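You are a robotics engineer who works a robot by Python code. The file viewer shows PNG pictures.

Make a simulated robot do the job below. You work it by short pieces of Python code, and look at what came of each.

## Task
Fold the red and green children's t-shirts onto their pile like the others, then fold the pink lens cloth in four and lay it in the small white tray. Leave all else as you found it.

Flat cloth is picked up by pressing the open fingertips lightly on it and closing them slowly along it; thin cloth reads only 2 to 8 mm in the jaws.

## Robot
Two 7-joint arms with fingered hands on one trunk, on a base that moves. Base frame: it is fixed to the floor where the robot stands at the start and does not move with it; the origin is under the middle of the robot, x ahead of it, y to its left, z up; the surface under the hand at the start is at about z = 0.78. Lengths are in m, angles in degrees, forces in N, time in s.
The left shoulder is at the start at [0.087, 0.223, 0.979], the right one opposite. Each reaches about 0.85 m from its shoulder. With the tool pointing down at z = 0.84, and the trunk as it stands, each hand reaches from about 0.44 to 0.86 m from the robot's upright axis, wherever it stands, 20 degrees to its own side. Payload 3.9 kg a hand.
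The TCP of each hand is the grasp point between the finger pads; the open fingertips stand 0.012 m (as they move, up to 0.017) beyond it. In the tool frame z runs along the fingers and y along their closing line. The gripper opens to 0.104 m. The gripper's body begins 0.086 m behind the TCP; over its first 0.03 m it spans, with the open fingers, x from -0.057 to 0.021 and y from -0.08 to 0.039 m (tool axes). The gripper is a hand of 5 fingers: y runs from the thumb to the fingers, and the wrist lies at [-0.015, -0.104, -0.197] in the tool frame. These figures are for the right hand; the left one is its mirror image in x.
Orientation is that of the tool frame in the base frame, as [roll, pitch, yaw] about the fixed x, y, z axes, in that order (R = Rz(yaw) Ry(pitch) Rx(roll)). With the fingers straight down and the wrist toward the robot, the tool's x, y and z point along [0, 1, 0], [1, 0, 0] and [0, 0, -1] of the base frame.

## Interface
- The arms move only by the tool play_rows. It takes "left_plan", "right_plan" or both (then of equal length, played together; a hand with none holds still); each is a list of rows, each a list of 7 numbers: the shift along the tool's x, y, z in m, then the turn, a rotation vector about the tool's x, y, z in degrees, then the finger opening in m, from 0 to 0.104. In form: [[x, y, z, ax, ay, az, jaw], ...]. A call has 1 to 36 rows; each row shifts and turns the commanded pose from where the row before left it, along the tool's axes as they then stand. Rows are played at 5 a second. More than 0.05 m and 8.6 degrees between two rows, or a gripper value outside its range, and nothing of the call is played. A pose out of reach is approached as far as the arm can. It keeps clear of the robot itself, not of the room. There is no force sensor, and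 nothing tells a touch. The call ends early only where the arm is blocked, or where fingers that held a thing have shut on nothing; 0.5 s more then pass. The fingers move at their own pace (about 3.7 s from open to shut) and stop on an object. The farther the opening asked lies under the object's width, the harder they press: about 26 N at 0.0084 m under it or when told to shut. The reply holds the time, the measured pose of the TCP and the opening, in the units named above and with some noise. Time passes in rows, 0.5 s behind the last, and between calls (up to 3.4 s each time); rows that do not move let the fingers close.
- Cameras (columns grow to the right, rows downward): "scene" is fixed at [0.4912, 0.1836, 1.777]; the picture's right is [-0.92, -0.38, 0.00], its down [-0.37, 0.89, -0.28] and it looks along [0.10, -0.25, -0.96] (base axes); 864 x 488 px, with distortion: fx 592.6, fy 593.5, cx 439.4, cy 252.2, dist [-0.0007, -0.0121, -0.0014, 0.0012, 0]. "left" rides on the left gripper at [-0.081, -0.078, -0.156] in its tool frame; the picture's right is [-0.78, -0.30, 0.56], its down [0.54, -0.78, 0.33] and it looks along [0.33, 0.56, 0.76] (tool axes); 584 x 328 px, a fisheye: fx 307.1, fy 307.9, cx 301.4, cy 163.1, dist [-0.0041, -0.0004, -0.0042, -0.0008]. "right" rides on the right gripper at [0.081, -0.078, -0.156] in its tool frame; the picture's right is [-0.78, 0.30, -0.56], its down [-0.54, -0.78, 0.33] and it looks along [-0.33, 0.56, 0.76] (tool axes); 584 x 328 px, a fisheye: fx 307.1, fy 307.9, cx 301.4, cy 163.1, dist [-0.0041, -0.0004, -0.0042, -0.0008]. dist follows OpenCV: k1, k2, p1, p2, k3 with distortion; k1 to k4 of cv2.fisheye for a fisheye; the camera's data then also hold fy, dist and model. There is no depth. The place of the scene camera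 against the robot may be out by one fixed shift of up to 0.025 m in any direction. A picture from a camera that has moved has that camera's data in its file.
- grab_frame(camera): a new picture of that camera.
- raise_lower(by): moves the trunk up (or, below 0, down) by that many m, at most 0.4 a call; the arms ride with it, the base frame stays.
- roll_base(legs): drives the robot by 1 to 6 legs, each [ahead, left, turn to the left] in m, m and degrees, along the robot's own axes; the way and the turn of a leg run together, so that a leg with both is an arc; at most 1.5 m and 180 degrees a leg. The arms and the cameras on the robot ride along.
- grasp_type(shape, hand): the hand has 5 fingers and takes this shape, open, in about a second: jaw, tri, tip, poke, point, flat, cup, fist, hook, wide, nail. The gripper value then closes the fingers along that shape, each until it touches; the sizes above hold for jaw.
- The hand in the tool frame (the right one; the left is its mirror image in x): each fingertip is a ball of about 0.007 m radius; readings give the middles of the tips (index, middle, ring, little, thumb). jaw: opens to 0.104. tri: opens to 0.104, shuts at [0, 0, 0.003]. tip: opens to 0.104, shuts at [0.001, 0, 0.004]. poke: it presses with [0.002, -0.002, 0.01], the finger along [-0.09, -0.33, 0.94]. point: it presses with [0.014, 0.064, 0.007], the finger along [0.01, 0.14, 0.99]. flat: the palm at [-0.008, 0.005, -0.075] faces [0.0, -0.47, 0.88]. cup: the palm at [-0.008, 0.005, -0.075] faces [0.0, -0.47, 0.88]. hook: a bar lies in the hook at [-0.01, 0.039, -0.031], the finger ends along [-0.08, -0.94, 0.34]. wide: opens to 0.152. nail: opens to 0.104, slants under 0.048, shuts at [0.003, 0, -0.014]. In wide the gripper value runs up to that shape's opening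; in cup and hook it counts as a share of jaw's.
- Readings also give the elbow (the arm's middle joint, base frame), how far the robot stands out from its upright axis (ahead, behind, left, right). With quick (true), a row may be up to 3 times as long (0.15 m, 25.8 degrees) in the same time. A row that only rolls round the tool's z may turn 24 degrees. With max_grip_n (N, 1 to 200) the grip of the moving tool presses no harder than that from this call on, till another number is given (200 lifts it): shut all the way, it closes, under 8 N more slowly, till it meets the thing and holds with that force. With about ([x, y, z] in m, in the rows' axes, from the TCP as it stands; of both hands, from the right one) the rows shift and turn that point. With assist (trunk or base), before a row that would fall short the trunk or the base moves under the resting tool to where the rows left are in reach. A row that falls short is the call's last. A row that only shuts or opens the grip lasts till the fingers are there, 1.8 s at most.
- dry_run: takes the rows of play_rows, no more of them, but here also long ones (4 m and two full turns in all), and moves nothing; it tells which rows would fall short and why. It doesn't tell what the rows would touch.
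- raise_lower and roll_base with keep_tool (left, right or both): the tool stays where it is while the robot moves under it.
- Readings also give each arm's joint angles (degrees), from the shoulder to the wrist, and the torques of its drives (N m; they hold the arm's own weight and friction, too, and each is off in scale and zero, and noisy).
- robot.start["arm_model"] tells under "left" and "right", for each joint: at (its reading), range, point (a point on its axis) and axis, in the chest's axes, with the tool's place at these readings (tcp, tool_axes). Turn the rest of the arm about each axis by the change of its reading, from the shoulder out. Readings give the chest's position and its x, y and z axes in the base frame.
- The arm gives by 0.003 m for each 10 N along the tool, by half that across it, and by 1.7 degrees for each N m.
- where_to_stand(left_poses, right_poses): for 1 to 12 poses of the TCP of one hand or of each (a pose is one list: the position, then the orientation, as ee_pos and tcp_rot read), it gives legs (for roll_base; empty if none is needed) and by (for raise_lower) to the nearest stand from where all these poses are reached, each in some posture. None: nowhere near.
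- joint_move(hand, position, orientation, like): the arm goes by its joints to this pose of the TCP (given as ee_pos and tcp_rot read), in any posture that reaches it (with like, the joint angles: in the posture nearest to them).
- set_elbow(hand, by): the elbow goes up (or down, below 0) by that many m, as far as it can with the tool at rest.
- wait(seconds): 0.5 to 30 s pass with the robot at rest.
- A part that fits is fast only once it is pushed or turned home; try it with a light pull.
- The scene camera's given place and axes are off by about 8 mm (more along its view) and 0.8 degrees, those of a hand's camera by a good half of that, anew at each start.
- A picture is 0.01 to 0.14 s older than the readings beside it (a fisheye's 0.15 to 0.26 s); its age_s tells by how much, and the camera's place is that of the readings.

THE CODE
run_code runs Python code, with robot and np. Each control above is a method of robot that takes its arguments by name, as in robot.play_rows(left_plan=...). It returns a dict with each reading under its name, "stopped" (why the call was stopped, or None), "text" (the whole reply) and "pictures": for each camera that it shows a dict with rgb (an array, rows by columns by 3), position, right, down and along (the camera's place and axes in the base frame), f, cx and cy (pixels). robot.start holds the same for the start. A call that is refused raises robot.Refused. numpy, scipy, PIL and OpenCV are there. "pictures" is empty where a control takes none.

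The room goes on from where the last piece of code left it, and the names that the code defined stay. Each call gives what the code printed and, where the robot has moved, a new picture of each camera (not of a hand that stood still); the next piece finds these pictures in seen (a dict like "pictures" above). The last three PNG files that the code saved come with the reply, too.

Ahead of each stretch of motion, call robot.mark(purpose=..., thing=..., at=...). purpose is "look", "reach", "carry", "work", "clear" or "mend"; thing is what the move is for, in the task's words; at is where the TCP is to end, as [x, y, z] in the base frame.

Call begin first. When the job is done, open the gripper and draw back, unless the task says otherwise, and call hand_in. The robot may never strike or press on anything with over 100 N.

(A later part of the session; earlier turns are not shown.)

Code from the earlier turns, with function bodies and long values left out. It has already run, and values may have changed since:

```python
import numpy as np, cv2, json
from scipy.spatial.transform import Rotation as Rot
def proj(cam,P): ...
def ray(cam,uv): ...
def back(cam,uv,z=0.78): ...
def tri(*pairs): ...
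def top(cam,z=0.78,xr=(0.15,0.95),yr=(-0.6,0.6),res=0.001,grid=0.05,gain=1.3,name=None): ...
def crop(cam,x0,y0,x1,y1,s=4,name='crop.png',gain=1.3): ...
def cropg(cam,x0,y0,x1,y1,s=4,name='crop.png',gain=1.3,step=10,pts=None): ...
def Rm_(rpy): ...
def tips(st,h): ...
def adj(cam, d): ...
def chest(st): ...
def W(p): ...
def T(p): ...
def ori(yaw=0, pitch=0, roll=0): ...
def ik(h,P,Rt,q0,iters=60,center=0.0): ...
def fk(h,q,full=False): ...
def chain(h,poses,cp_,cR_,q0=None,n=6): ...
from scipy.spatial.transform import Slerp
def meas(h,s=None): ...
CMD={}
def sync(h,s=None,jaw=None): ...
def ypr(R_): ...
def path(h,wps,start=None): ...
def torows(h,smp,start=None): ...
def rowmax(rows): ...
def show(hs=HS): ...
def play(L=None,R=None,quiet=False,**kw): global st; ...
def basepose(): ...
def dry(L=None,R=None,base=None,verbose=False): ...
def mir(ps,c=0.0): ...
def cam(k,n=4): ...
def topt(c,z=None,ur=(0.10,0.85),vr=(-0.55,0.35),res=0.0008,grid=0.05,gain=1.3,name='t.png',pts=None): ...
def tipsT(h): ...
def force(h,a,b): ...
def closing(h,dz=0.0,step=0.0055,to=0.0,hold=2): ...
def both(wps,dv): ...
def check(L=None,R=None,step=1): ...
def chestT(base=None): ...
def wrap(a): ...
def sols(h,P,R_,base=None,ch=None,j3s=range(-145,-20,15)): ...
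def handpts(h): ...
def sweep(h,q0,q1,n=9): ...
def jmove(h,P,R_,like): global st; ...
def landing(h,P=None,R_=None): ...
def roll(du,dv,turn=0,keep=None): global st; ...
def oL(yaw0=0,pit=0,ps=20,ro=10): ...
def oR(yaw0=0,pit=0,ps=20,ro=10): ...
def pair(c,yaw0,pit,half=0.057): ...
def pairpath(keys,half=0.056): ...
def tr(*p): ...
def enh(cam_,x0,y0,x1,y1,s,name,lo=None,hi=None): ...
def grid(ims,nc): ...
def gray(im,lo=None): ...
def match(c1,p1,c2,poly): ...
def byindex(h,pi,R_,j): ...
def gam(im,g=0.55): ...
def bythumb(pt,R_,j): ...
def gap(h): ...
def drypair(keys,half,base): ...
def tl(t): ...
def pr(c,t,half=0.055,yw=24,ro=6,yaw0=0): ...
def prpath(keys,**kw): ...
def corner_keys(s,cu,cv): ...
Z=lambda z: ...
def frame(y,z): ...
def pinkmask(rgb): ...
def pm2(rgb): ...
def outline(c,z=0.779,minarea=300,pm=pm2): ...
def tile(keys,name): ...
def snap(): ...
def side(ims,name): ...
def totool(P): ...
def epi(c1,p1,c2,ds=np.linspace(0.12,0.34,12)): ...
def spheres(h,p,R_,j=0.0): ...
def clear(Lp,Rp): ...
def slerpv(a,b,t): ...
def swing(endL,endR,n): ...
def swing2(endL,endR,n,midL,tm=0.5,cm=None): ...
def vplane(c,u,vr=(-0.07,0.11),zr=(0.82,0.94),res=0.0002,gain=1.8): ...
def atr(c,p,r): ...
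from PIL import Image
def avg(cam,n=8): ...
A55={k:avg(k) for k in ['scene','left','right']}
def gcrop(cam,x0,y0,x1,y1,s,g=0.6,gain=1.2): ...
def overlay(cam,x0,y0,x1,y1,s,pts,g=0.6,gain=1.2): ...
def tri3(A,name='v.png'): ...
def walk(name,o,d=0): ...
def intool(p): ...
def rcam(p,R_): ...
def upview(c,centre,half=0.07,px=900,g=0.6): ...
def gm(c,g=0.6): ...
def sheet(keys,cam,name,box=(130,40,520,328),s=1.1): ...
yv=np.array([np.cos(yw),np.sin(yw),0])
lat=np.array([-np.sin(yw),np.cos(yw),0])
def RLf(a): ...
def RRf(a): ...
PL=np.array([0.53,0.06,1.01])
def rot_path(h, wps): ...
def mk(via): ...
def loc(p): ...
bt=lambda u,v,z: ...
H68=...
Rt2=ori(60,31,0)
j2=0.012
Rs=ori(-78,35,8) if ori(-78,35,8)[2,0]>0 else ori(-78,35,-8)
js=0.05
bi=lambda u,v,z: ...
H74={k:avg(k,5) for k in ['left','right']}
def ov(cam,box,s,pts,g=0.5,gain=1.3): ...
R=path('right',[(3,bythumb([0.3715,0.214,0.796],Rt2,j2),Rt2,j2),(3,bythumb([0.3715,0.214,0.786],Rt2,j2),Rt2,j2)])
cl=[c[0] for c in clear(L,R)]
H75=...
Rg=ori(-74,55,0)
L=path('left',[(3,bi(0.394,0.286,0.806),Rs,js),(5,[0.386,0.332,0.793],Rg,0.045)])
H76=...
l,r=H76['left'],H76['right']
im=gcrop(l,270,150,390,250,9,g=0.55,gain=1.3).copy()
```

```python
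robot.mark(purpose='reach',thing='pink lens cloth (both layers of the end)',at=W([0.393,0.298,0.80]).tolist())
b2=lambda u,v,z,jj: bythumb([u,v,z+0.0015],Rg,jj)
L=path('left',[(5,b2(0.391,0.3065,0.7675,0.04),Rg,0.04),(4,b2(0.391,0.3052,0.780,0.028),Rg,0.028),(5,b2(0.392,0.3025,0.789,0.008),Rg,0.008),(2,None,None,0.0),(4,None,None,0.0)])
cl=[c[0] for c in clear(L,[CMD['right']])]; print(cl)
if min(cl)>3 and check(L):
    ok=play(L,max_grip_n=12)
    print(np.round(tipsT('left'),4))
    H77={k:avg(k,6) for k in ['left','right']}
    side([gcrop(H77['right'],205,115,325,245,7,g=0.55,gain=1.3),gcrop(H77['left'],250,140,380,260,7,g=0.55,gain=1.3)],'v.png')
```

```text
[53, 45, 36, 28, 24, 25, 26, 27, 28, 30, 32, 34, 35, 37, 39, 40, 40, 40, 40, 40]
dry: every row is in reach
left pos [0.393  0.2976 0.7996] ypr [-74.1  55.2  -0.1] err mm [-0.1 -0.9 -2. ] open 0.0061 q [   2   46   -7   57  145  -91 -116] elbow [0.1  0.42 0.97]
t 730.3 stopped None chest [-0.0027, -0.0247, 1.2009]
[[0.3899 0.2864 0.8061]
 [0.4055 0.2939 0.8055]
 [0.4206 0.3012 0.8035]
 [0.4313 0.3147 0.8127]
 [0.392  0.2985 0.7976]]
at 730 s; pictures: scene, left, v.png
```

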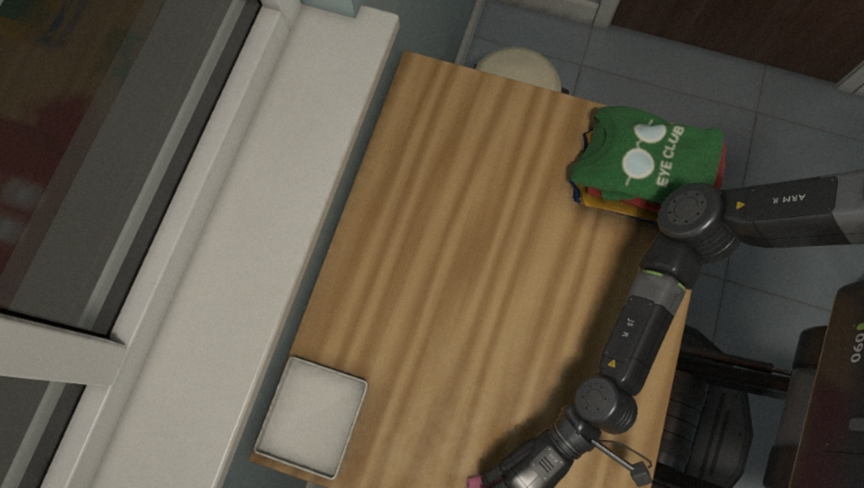

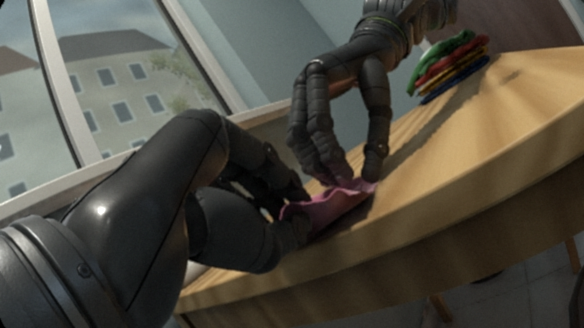

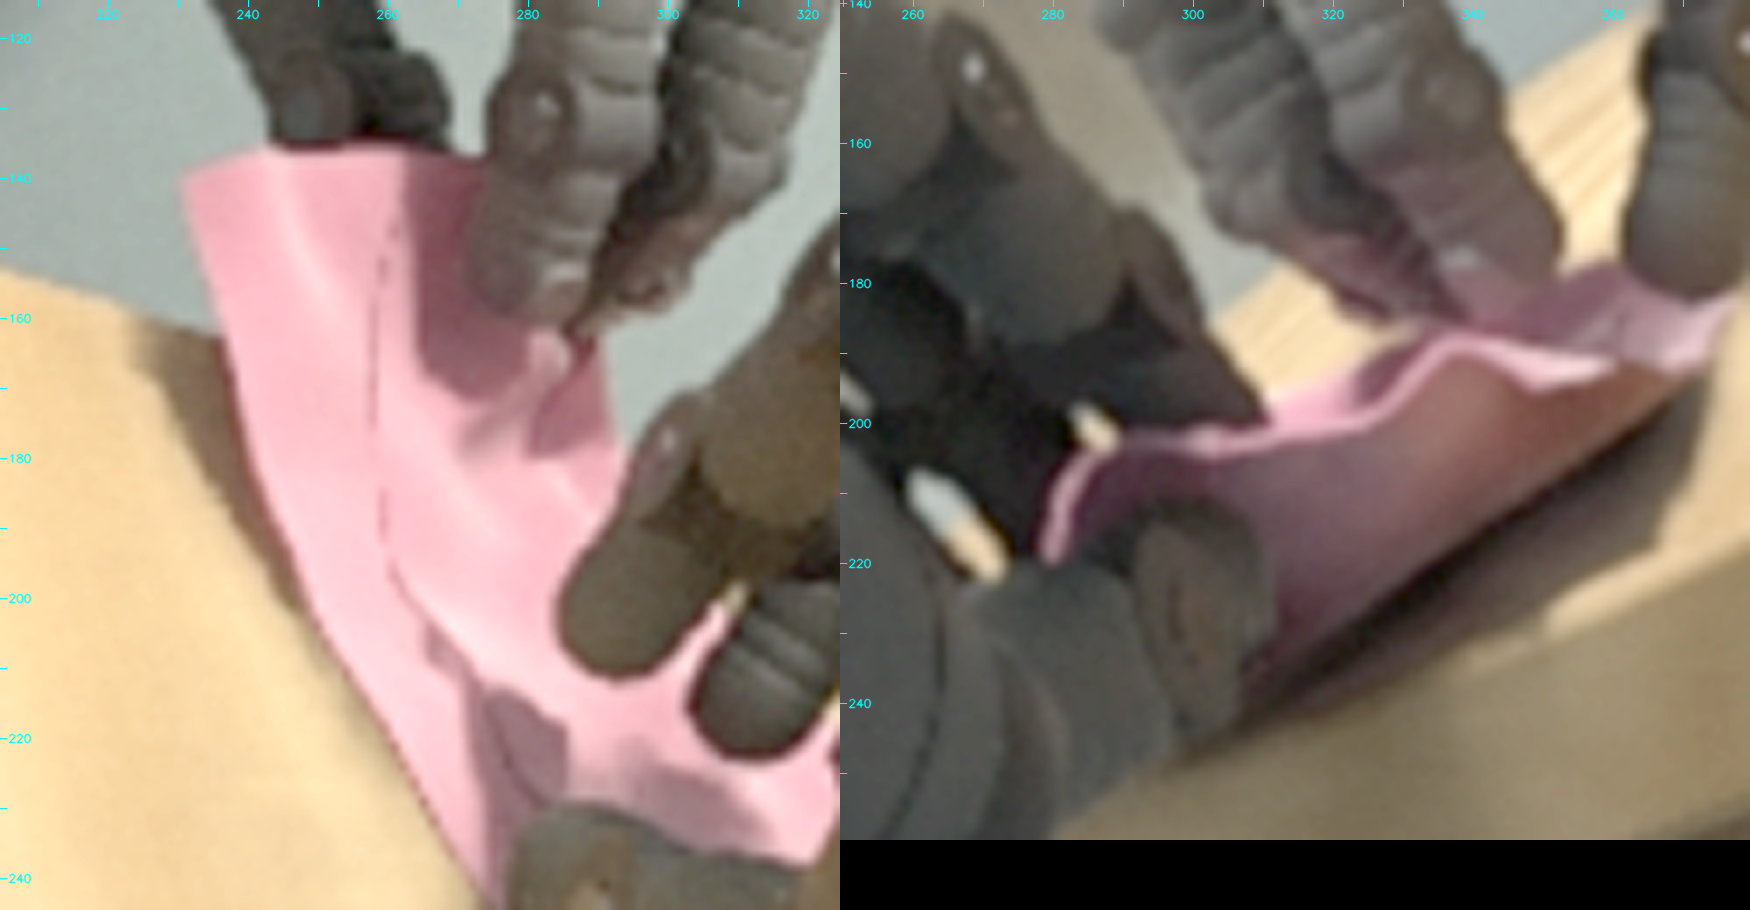

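```python
robot.mark(purpose='work',thing='pink lens cloth: lift it to open the tucked end',at=W(PL).tolist())
L=path('left',[(4,None,None,None),(5,[0.40,0.278,0.85],ori(-70,48,0),None),(7,[0.47,0.17,0.93],ori(-56,34,-3),None),(10,PL,RLf(18),None)])
n=len(L)
Rm=Slerp([0,1],Rot.from_matrix([CMD['right'][1],RRf(18)]))
R=path('right',[(3,CMD['right'][0]+[0.003,-0.012,0.028],None,0.02),(6,[0.42,0.08,0.88],Rm(0.15).as_matrix(),0.04),(8,[0.47,-0.03,0.95],Rm(0.6).as_matrix(),0.06),(n-17,PL-lat*0.105+[0,0,-0.045],RRf(18),0.07)])
print(rowmax(torows('left',L)),rowmax(torows('right',R)))
cl=[c[0] for c in clear(L,R)]; print(cl)
if min(cl)>15 and check(L,R):
    ok=play(L,R,max_grip_n=12)
    H78={k:avg(k,5) for k in ['scene','left','right']}
    pL,RL=meas('left'); cc=pL+np.array([0,0,-0.045])
    side([upview(H78['right'],cc),upview(H78['left'],cc)],'v.png')
```

```text
(np.float64(0.0242), np.float64(4.7)) (np.float64(0.0284), np.float64(5.1))
[40, 45, 52, 68, 86, 106, 126, 145, 160, 166, 168, 168, 167, 164, 160, 156, 152, 142, 132, 123, 114, 106, 99, 94, 92, 91]
dry: every row is in reach
left pos [0.5306 0.0592 1.009 ] ypr [-20.    0.2 -17.9] err mm [ 0.6 -0.8 -1. ] open 0.0062 q [ 57  43 -46 108  62 -75  41] elbow [0.29 0.39 1.07]
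right pos [ 0.4939 -0.0385  0.9653] ypr [-19.8   0.6  71.9] err mm [-0.2  0.2  0.3] open 0.0682 q [ 20  23 -41 115  10 -39 100] elbow [ 0.12 -0.38  0.92]
t 736.4 stopped None chest [-0.0013, -0.0268, 1.2014]
view dir [ 0.56  0.68 -0.47] right [ 0.77 -0.63  0.  ]
view dir [ 0.36  0.   -0.93] right [ 0. -1.  0.]
at 737 s; pictures: scene, right, left, v.png
```

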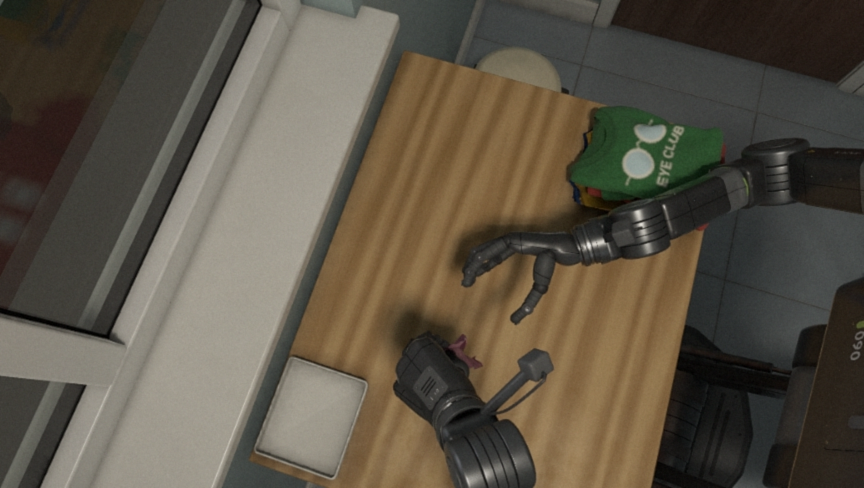

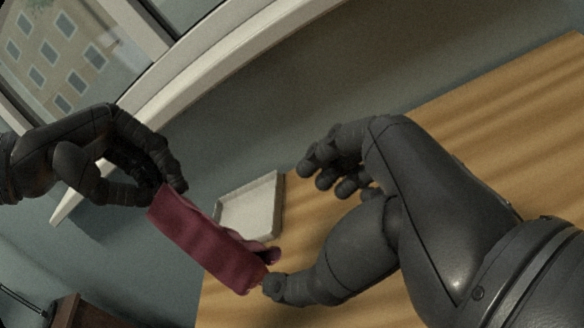

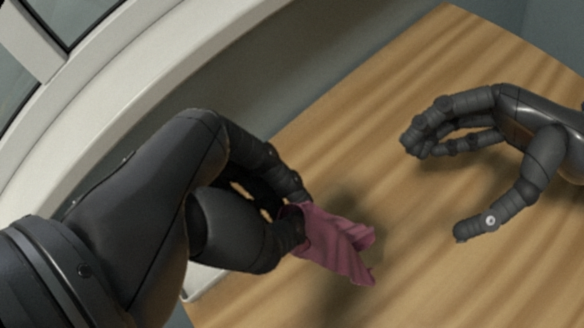

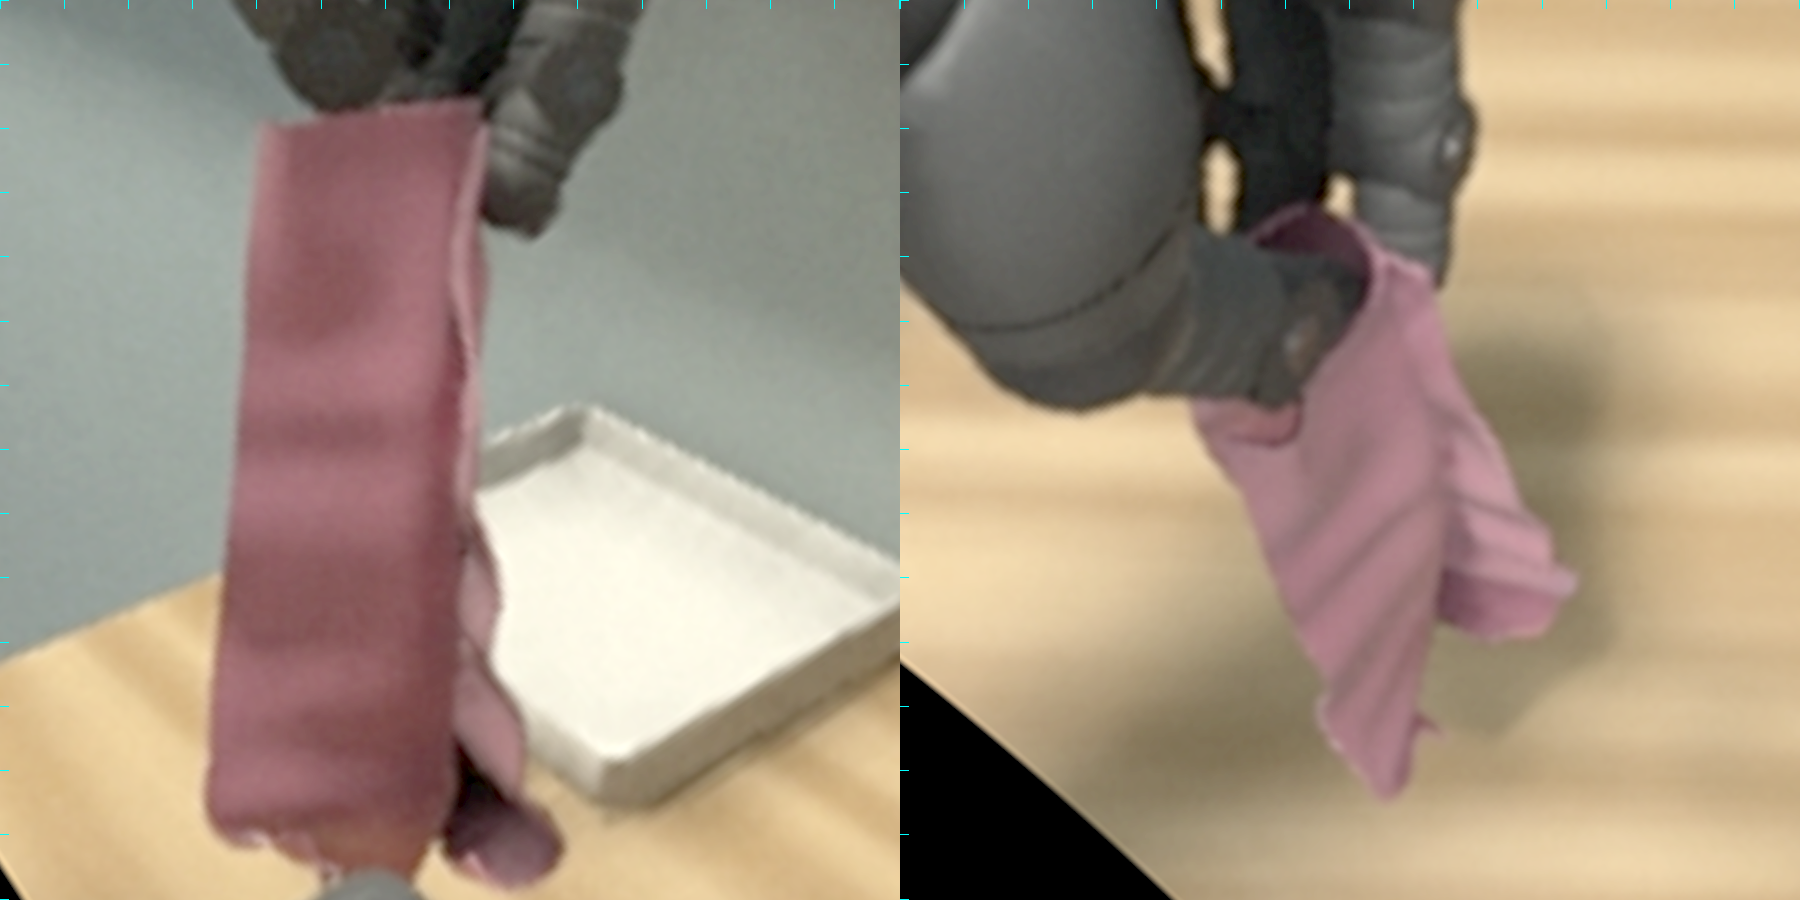

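```python
l,r=H78['left'],H78['right']
side([gcrop(r,135,175,295,305,7,g=0.5),gcrop(l,270,190,390,295,7)],'v.png')
Image.fromarray(gcrop(H78['scene'],435,320,505,380,10)).save('w.png')
```

```text
at 737 s; pictures: v.png, w.png
```

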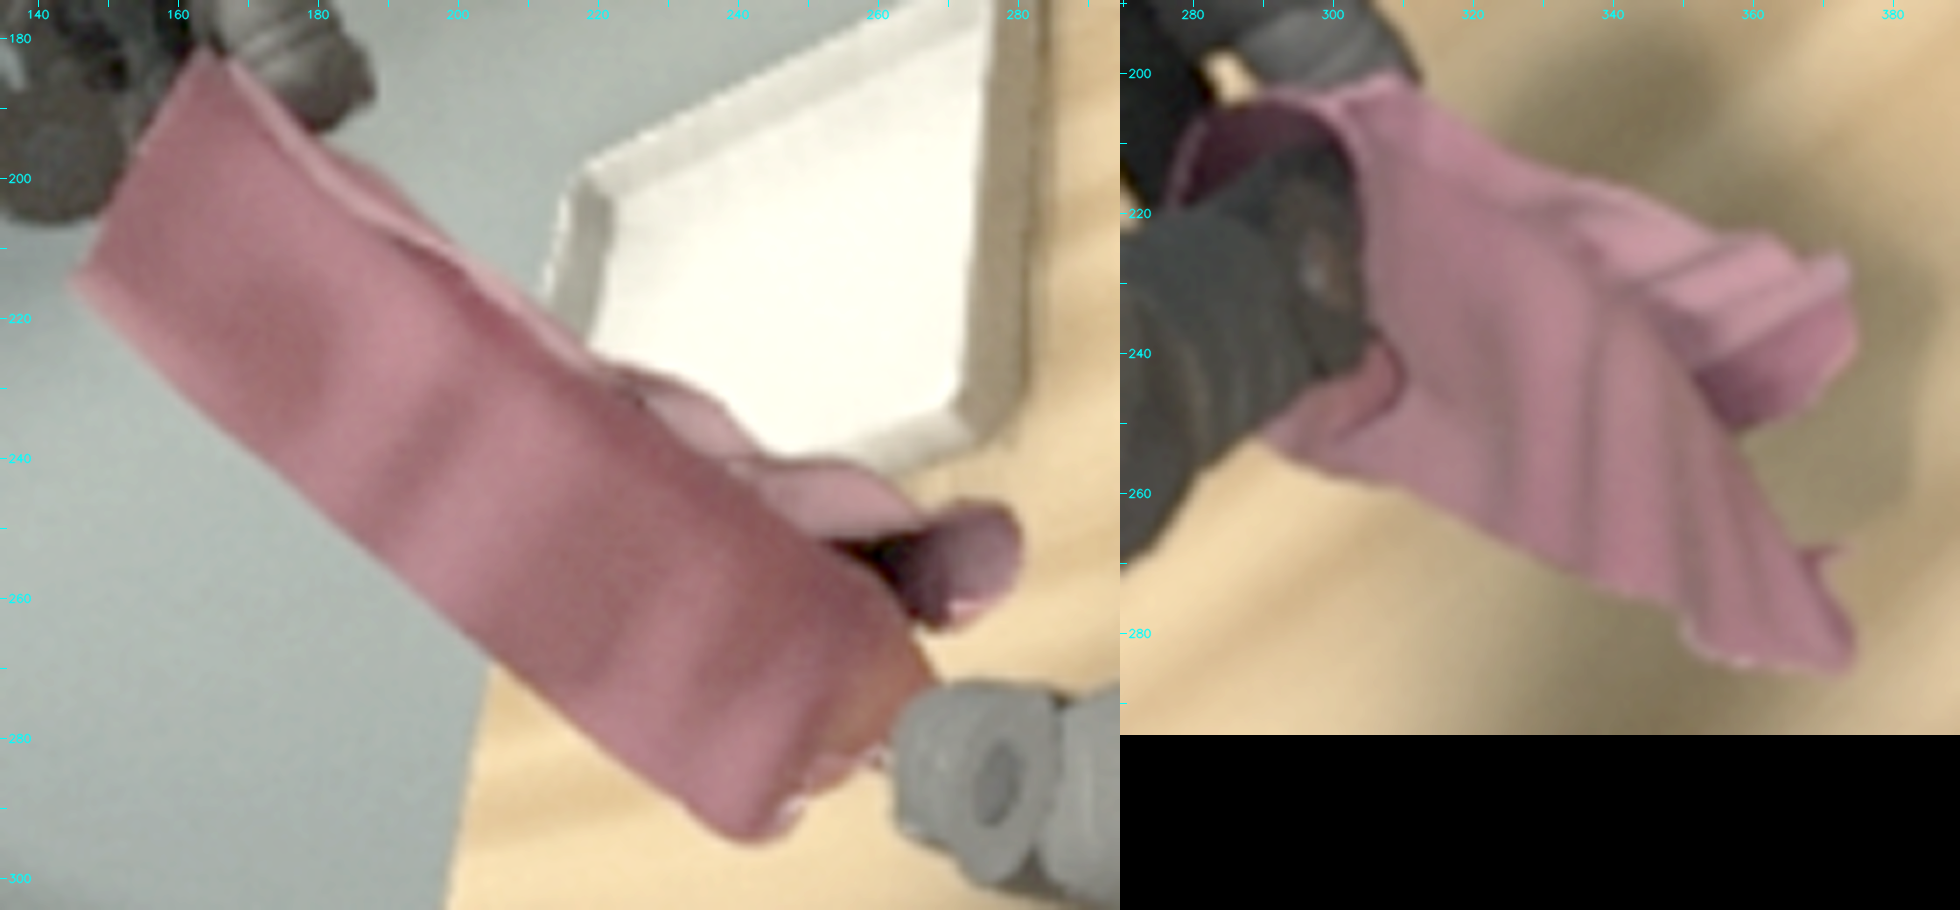

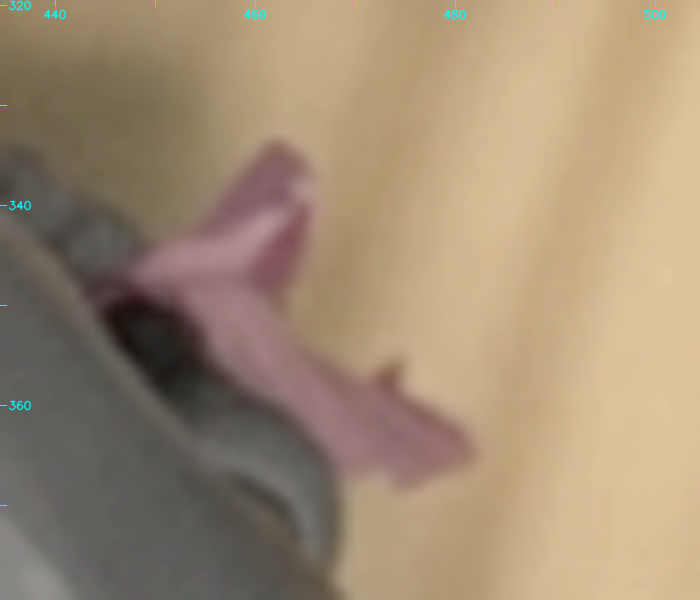

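```python
pL,RL=meas('left')
for n,a,b in [('index tip',(304,197),(178,181)),('C',(290,253),(145,214)),('C',(301,251),(145,214)),('B',(310,201),(167,183)),('w bottom',(373,284),(243,295)),('w bottom2',(351,281),(243,295)),('n bottom',(372,226),(276,247)),('n bottom2',(375,238),(271,264)),('tip',(372,268),(260,283))]:
    print(n,end=' '); p=tr((l,a),(r,b)); print('    y,lat,z',loc(p))
im=gcrop(r,135,175,305,320,8,g=0.5).copy()
for uv,col in [((373,284),(255,0,0)),((351,281),(0,255,0)),((372,268),(0,0,255)),((372,226),(255,255,0)),((375,238),(255,255,255)),((358,251),(0,255,255))]:
    rs=np.arange(0.22,0.33,0.01); P_=np.array([atr(l,uv,x) for x in rs]); q=proj(r,W(P_))
    for x,qq in zip(rs,q):
        c=(int((qq[0]-135+.5)*8),int((qq[1]-175+.5)*8)); cv2.circle(im,c,3,col,-1); cv2.putText(im,'%d'%round(x*100),(c[0]+4,c[1]),0,0.4,col,1)
    print(uv,[loc(atr(l,uv,x)).tolist() for x in (0.25,0.27,0.29)])
Image.fromarray(im).save('v.png')
```

```text
index tip [0.54   0.0505 1.0107] [[0.4, 1.7], [0.3, -1.4]]
    y,lat,z [ 0.0118 -0.005   0.0017]
C [0.5149 0.0791 1.015 ] [[0.6, 2.5], [0.5, -1.8]]
    y,lat,z [-0.0215  0.0134  0.006 ]
C [0.5107 0.0731 1.0173] [[0.6, 2.2], [0.5, -1.6]]
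    y,lat,z [-0.0234  0.0063  0.0083]
B [0.5305 0.0499 1.0192] [[0.4, 1.9], [0.3, -1.5]]
    y,lat,z [ 0.0031 -0.0087  0.0102]
w bottom [0.4826 0.0531 0.9182] [[0.7, 2.0], [0.6, -2.0]]
    y,lat,z [-0.043  -0.0221 -0.0908]
w bottom2 [0.4958 0.067  0.9041] [[2.5, 6.6], [1.7, -6.7]]
    y,lat,z [-0.0354 -0.0045 -0.1049]
n bottom [0.5211 0.0194 0.9193] [[0.7, 2.5], [0.5, -2.6]]
    y,lat,z [ 0.0047 -0.0406 -0.0897]
n bottom2 [0.5097 0.0255 0.9165] [[1.6, 4.7], [1.1, -5.0]]
    y,lat,z [-0.0081 -0.0388 -0.0925]
tip [0.4958 0.0438 0.9086] [[0.5, 1.5], [0.4, -1.5]]
    y,lat,z [-0.0274 -0.0263 -0.1004]
(373, 284) [[-0.0436, -0.0226, -0.0739], [-0.0408, -0.0221, -0.0936], [-0.0379, -0.0216, -0.1134]]
(351, 281) [[-0.0347, -0.0074, -0.0716], [-0.0312, -0.0057, -0.0912], [-0.0277, -0.004, -0.1108]]
(372, 268) [[-0.0314, -0.0267, -0.0719], [-0.0276, -0.0265, -0.0915], [-0.0239, -0.0264, -0.1112]]
(372, 226) [[-0.0013, -0.0398, -0.0639], [0.0049, -0.0407, -0.0829], [0.0111, -0.0415, -0.1019]]
(375, 238) [[-0.0107, -0.0382, -0.0668], [-0.0053, -0.0389, -0.0861], [0.0002, -0.0397, -0.1053]]
(358, 251) [[-0.0147, -0.0216, -0.068], [-0.0096, -0.021, -0.0873], [-0.0045, -0.0205, -0.1066]]
at 737 s; pictures: v.png
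```

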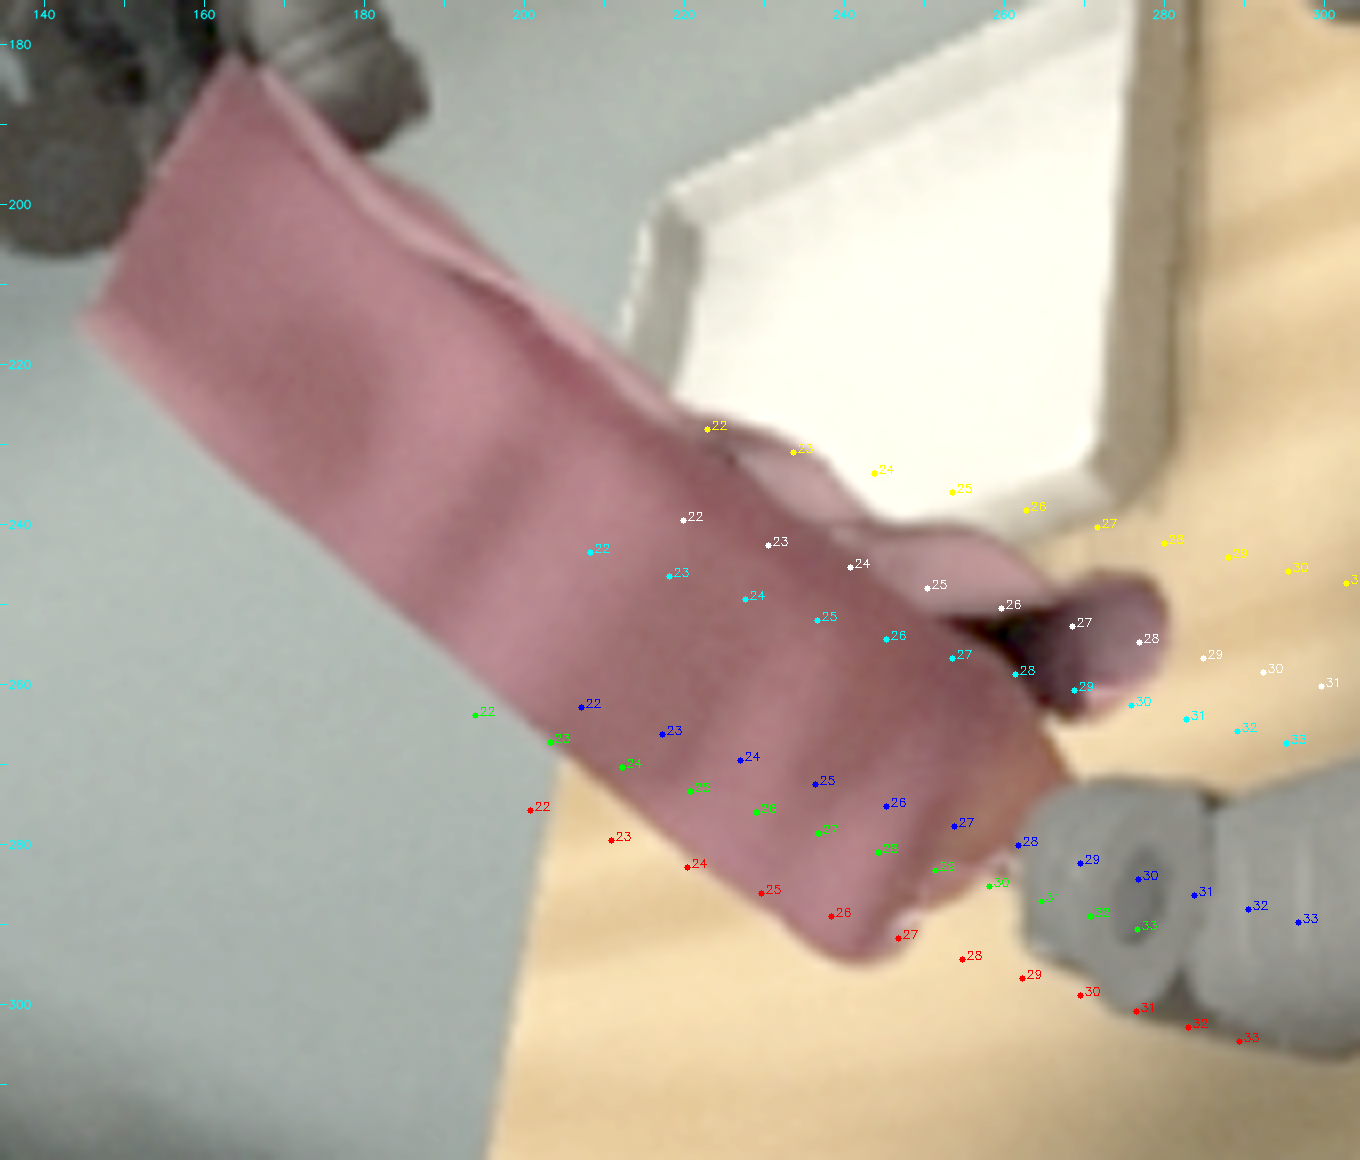

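```python
robot.mark(purpose='work',thing='pink lens cloth: run the fingers down it to open the curl',at=W(PL+[0,0,-0.045]).tolist())
def LP(y,la,z): return pL+yv*y+lat*la+np.array([0,0,z])
Rr=RRf(18)
R=path('right',[(4,LP(-0.012,-0.055,-0.040),Rr,0.075),(5,LP(-0.012,0.003,-0.047),Rr,0.075),(7,LP(-0.005,0.002,-0.047),Rr,0.035),(5,LP(-0.001,-0.005,-0.046),Rr,0.014)])
Lup=path('left',[(14,PL-RLf(18)[:,2]*0.09,RLf(18),None)])
cl=[c[0] for c in clear([CMD['left']],R)]; print(cl)
check(Lup)
if min(cl)>5 and check(None,R):
    ok=play(None,R)
    H79={k:avg(k,5) for k in ['left','right']}
    cc=pL+np.array([0,0,-0.05])
    side([upview(H79['right'],cc),upview(H79['left'],cc)],'v.png')
```

```text
[84, 72, 58, 46, 38, 32, 31, 29, 29, 29, 28, 27, 26, 25, 24, 23, 23, 23, 22, 22, 22]
dry: every row is in reach
dry: every row is in reach
right pos [0.5283 0.0555 0.9638] ypr [-19.5   1.   71.8] err mm [0.4 0.6 0.8] open 0.0151 q [ 26   7 -46 102   0 -40 101] elbow [ 0.16 -0.29  0.91]
t 742.2 stopped None chest [-0.0011, -0.0261, 1.2012]
view dir [ 0.59  0.46 -0.66] right [ 0.61 -0.79  0.  ]
view dir [ 0.35 -0.   -0.94] right [-0.01 -1.    0.  ]
at 743 s; pictures: scene, right, v.png
```

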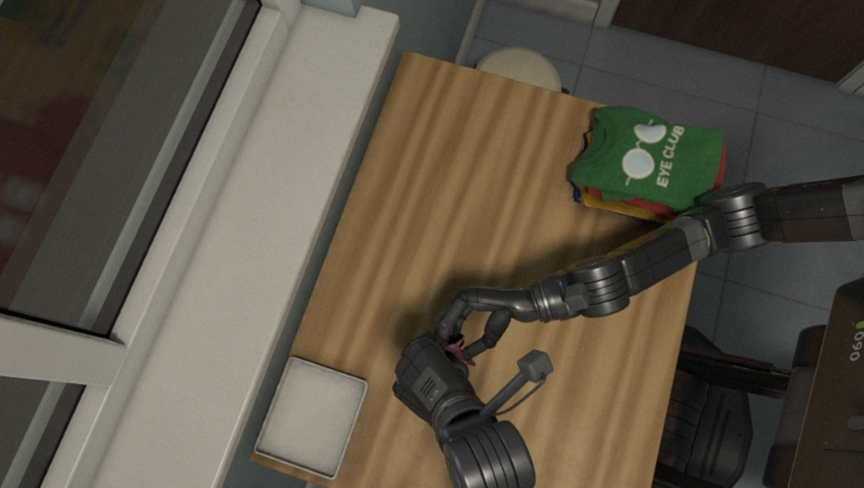

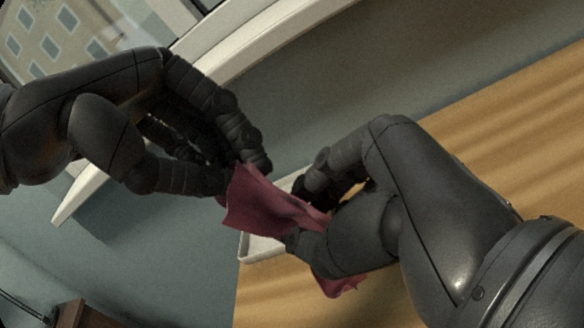

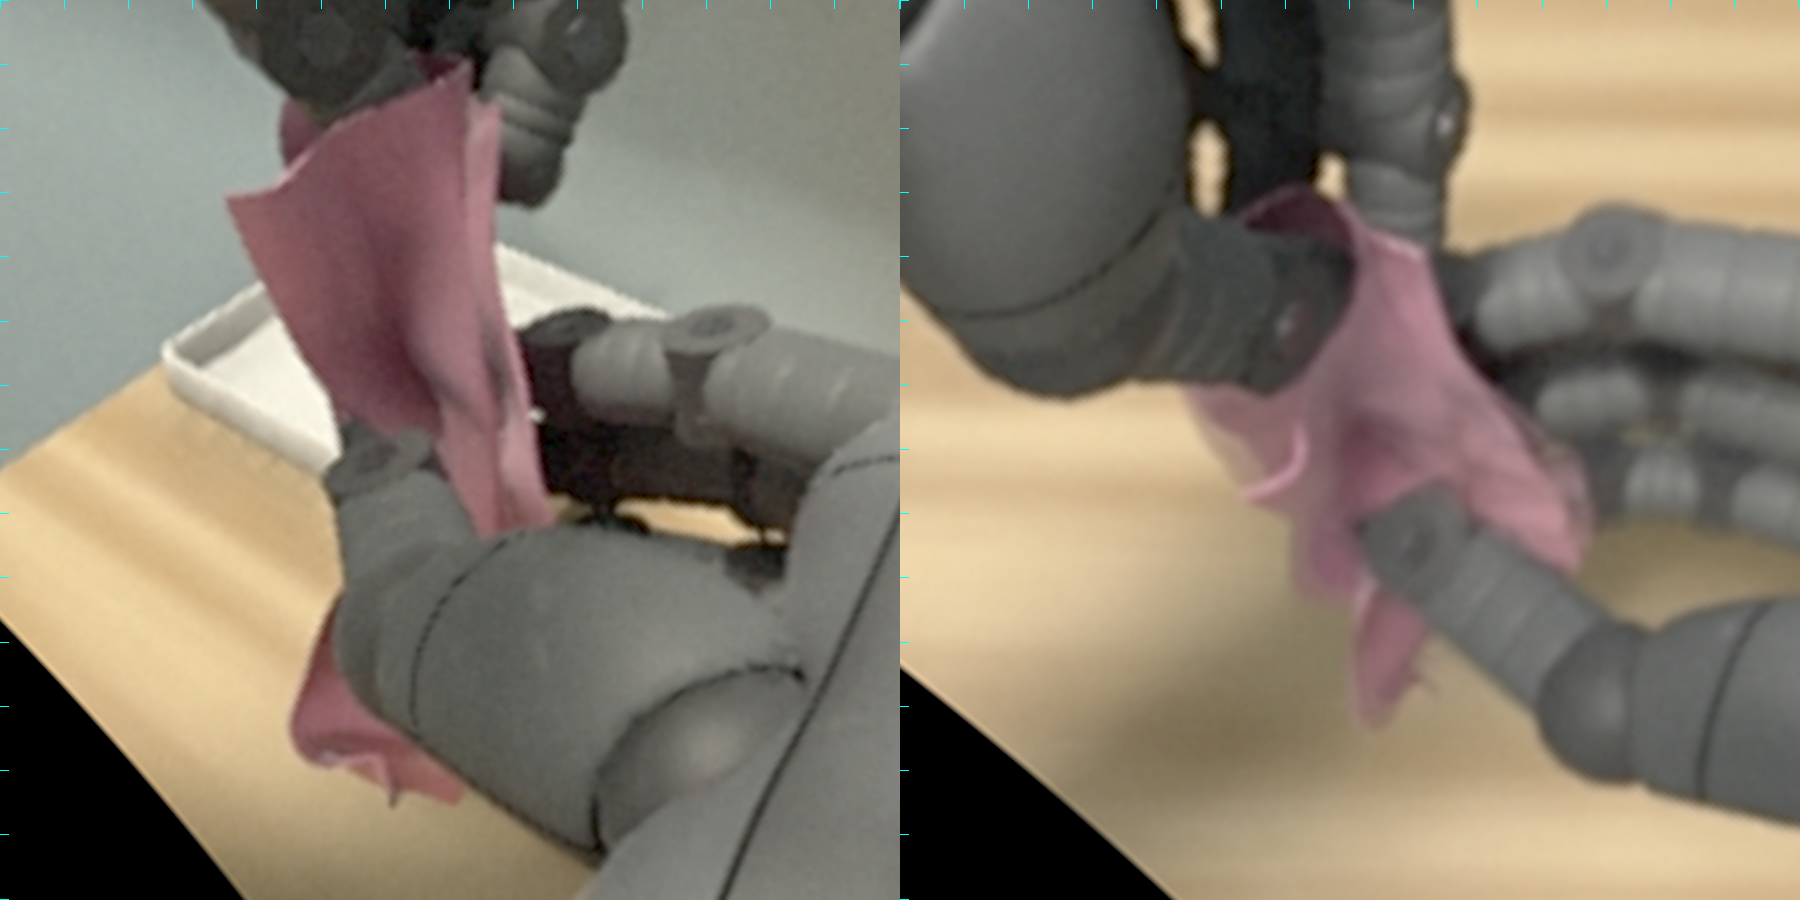

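```python
l,r=H79['left'],H79['right']
tp=tipsT('right'); print([loc(p).tolist() for p in tp])
side([ov(l,(270,190,410,310),7,[list(p) for p in tp],g=0.6,gain=1.2),ov(r,(205,150,375,305),6,[list(p) for p in tp],g=0.5,gain=1.2)],'v.png')
s=avg('scene',3)
side([gcrop(H74['scene'] if 'scene' in H74 else H68['scene'],560,95,760,260,3),gcrop(s,560,95,760,260,3),gcrop(A55['scene'],560,95,760,260,3)],'w.png')
```

```text
[[0.0097, 0.0002, -0.0399], [0.0112, -0.0046, -0.0566], [0.0106, -0.0116, -0.0717], [0.0119, -0.0288, -0.0819], [-0.005, -0.0044, -0.0446]]
at 743 s; pictures: v.png, w.png
```

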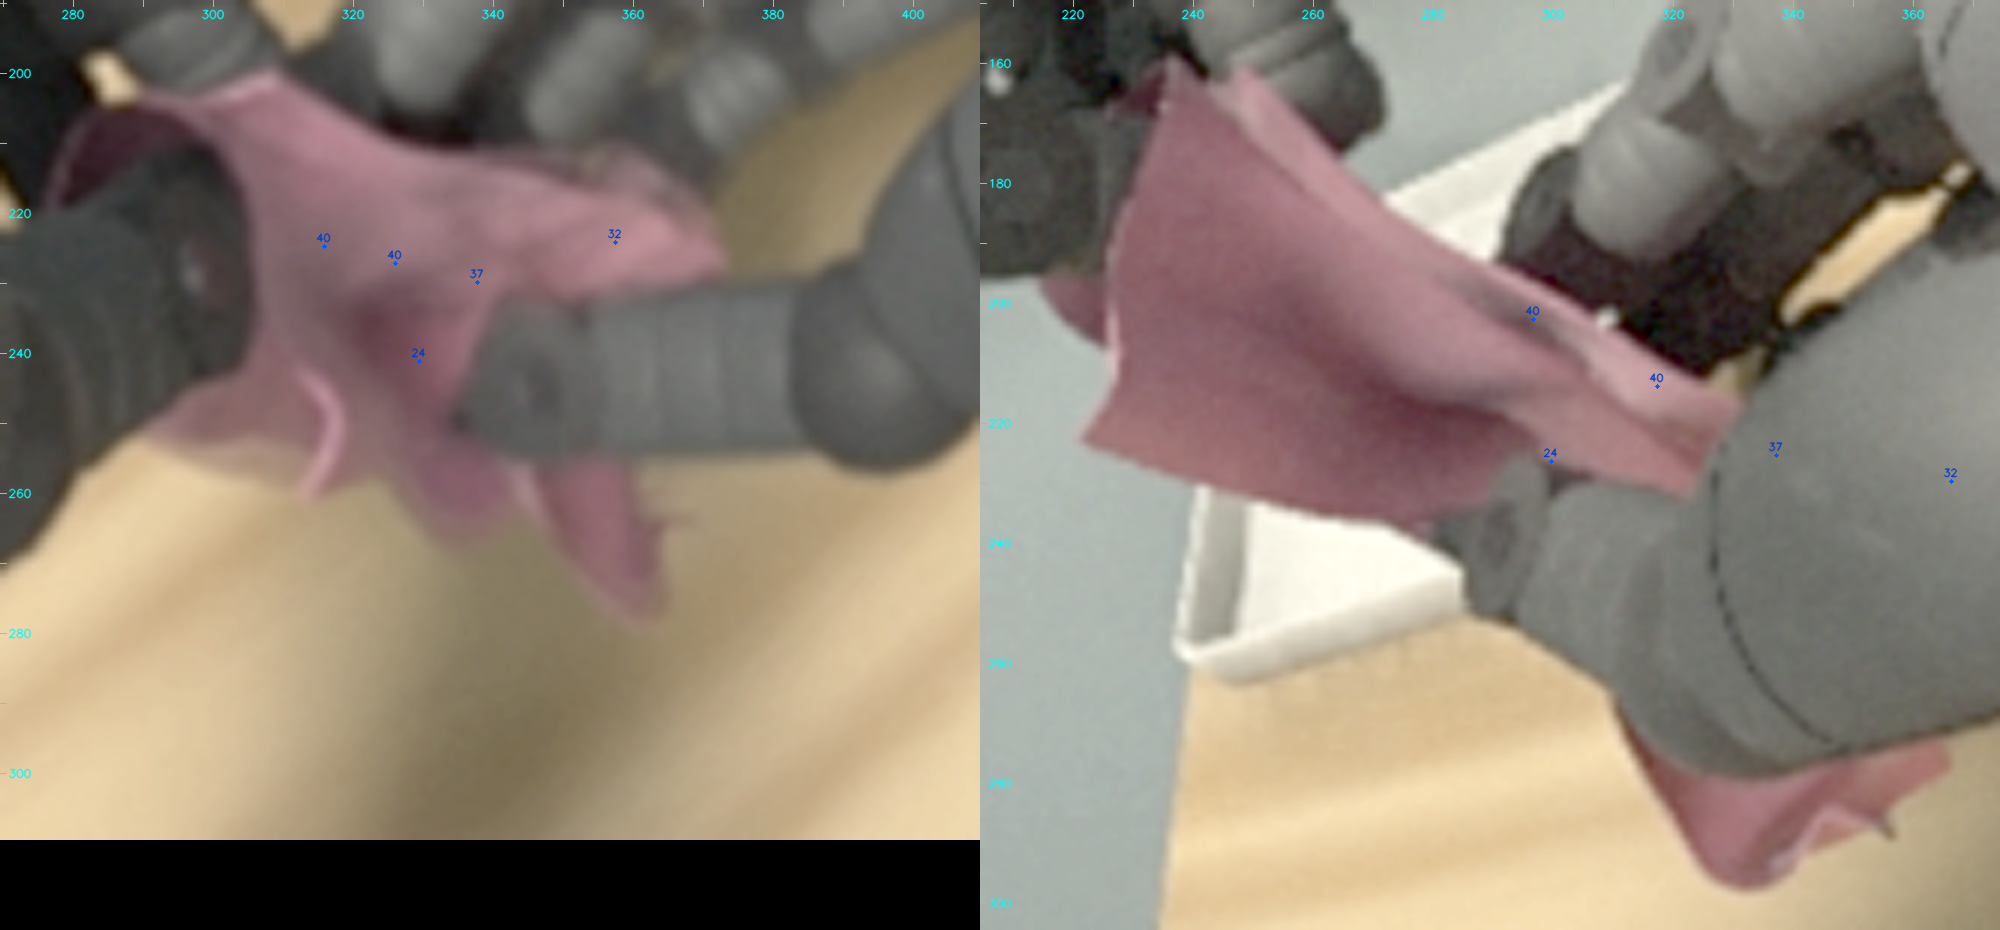

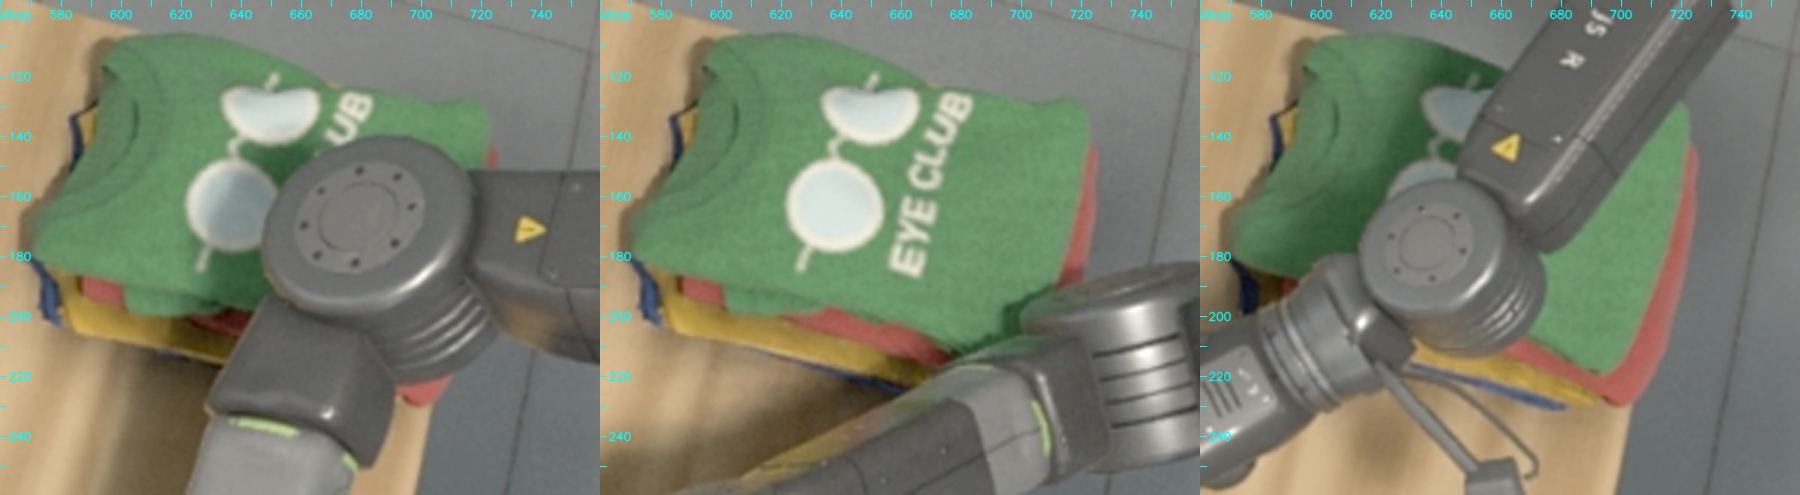

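```python
r_=robot.set_elbow(hand='right',by=0.09); st=r_; show(['right'])
robot.mark(purpose='mend',thing='pink lens cloth: get the thumb inside the margin',at=W(LP(0,-0.012,-0.045)).tolist())
def TH(y,la,z,jj): return bythumb(LP(y,la,z),Rr,jj)
R=path('right',[(6,TH(-0.050,-0.004,-0.046,0.06),Rr,0.06),(3,TH(-0.050,0.013,-0.051,0.06),Rr,0.06),(3,TH(-0.034,0.014,-0.051,0.046),Rr,0.046)])
cl=[c[0] for c in clear([CMD['left']],R)]; print(cl)
if min(cl)>5 and check(None,R):
    ok=play(None,R)
    H80={k:avg(k,5) for k in ['left','right']}
    cc=pL+np.array([0,0,-0.05])
    side([upview(H80['right'],cc),upview(H80['left'],cc)],'v.png')
```

```text
right pos [0.5281 0.0552 0.9633] ypr [-19.7   0.6  71.8] err mm [0.2 0.4 0.3] open 0.0106 q [ 50  20 -76 102 -11 -43 145] elbow [ 0.24 -0.37  1.  ]
t 744.5 stopped None chest [-0.0008, -0.0264, 1.201]
[23, 23, 23, 24, 24, 25, 25, 26, 28, 29, 29, 29]
dry: every row is in reach
right pos [0.5316 0.0707 0.9591] ypr [-19.6   0.7  71.8] err mm [ 0.5 -0.1  0.2] open 0.0463 q [ 50  18 -76 100 -12 -43 145] elbow [ 0.25 -0.35  0.99]
t 747.6 stopped None chest [-0.0007, -0.0263, 1.2012]
view dir [ 0.61  0.41 -0.68] right [ 0.56 -0.83  0.  ]
view dir [ 0.35 -0.   -0.94] right [-0.01 -1.    0.  ]
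at 748 s; pictures: scene, right, v.png
```

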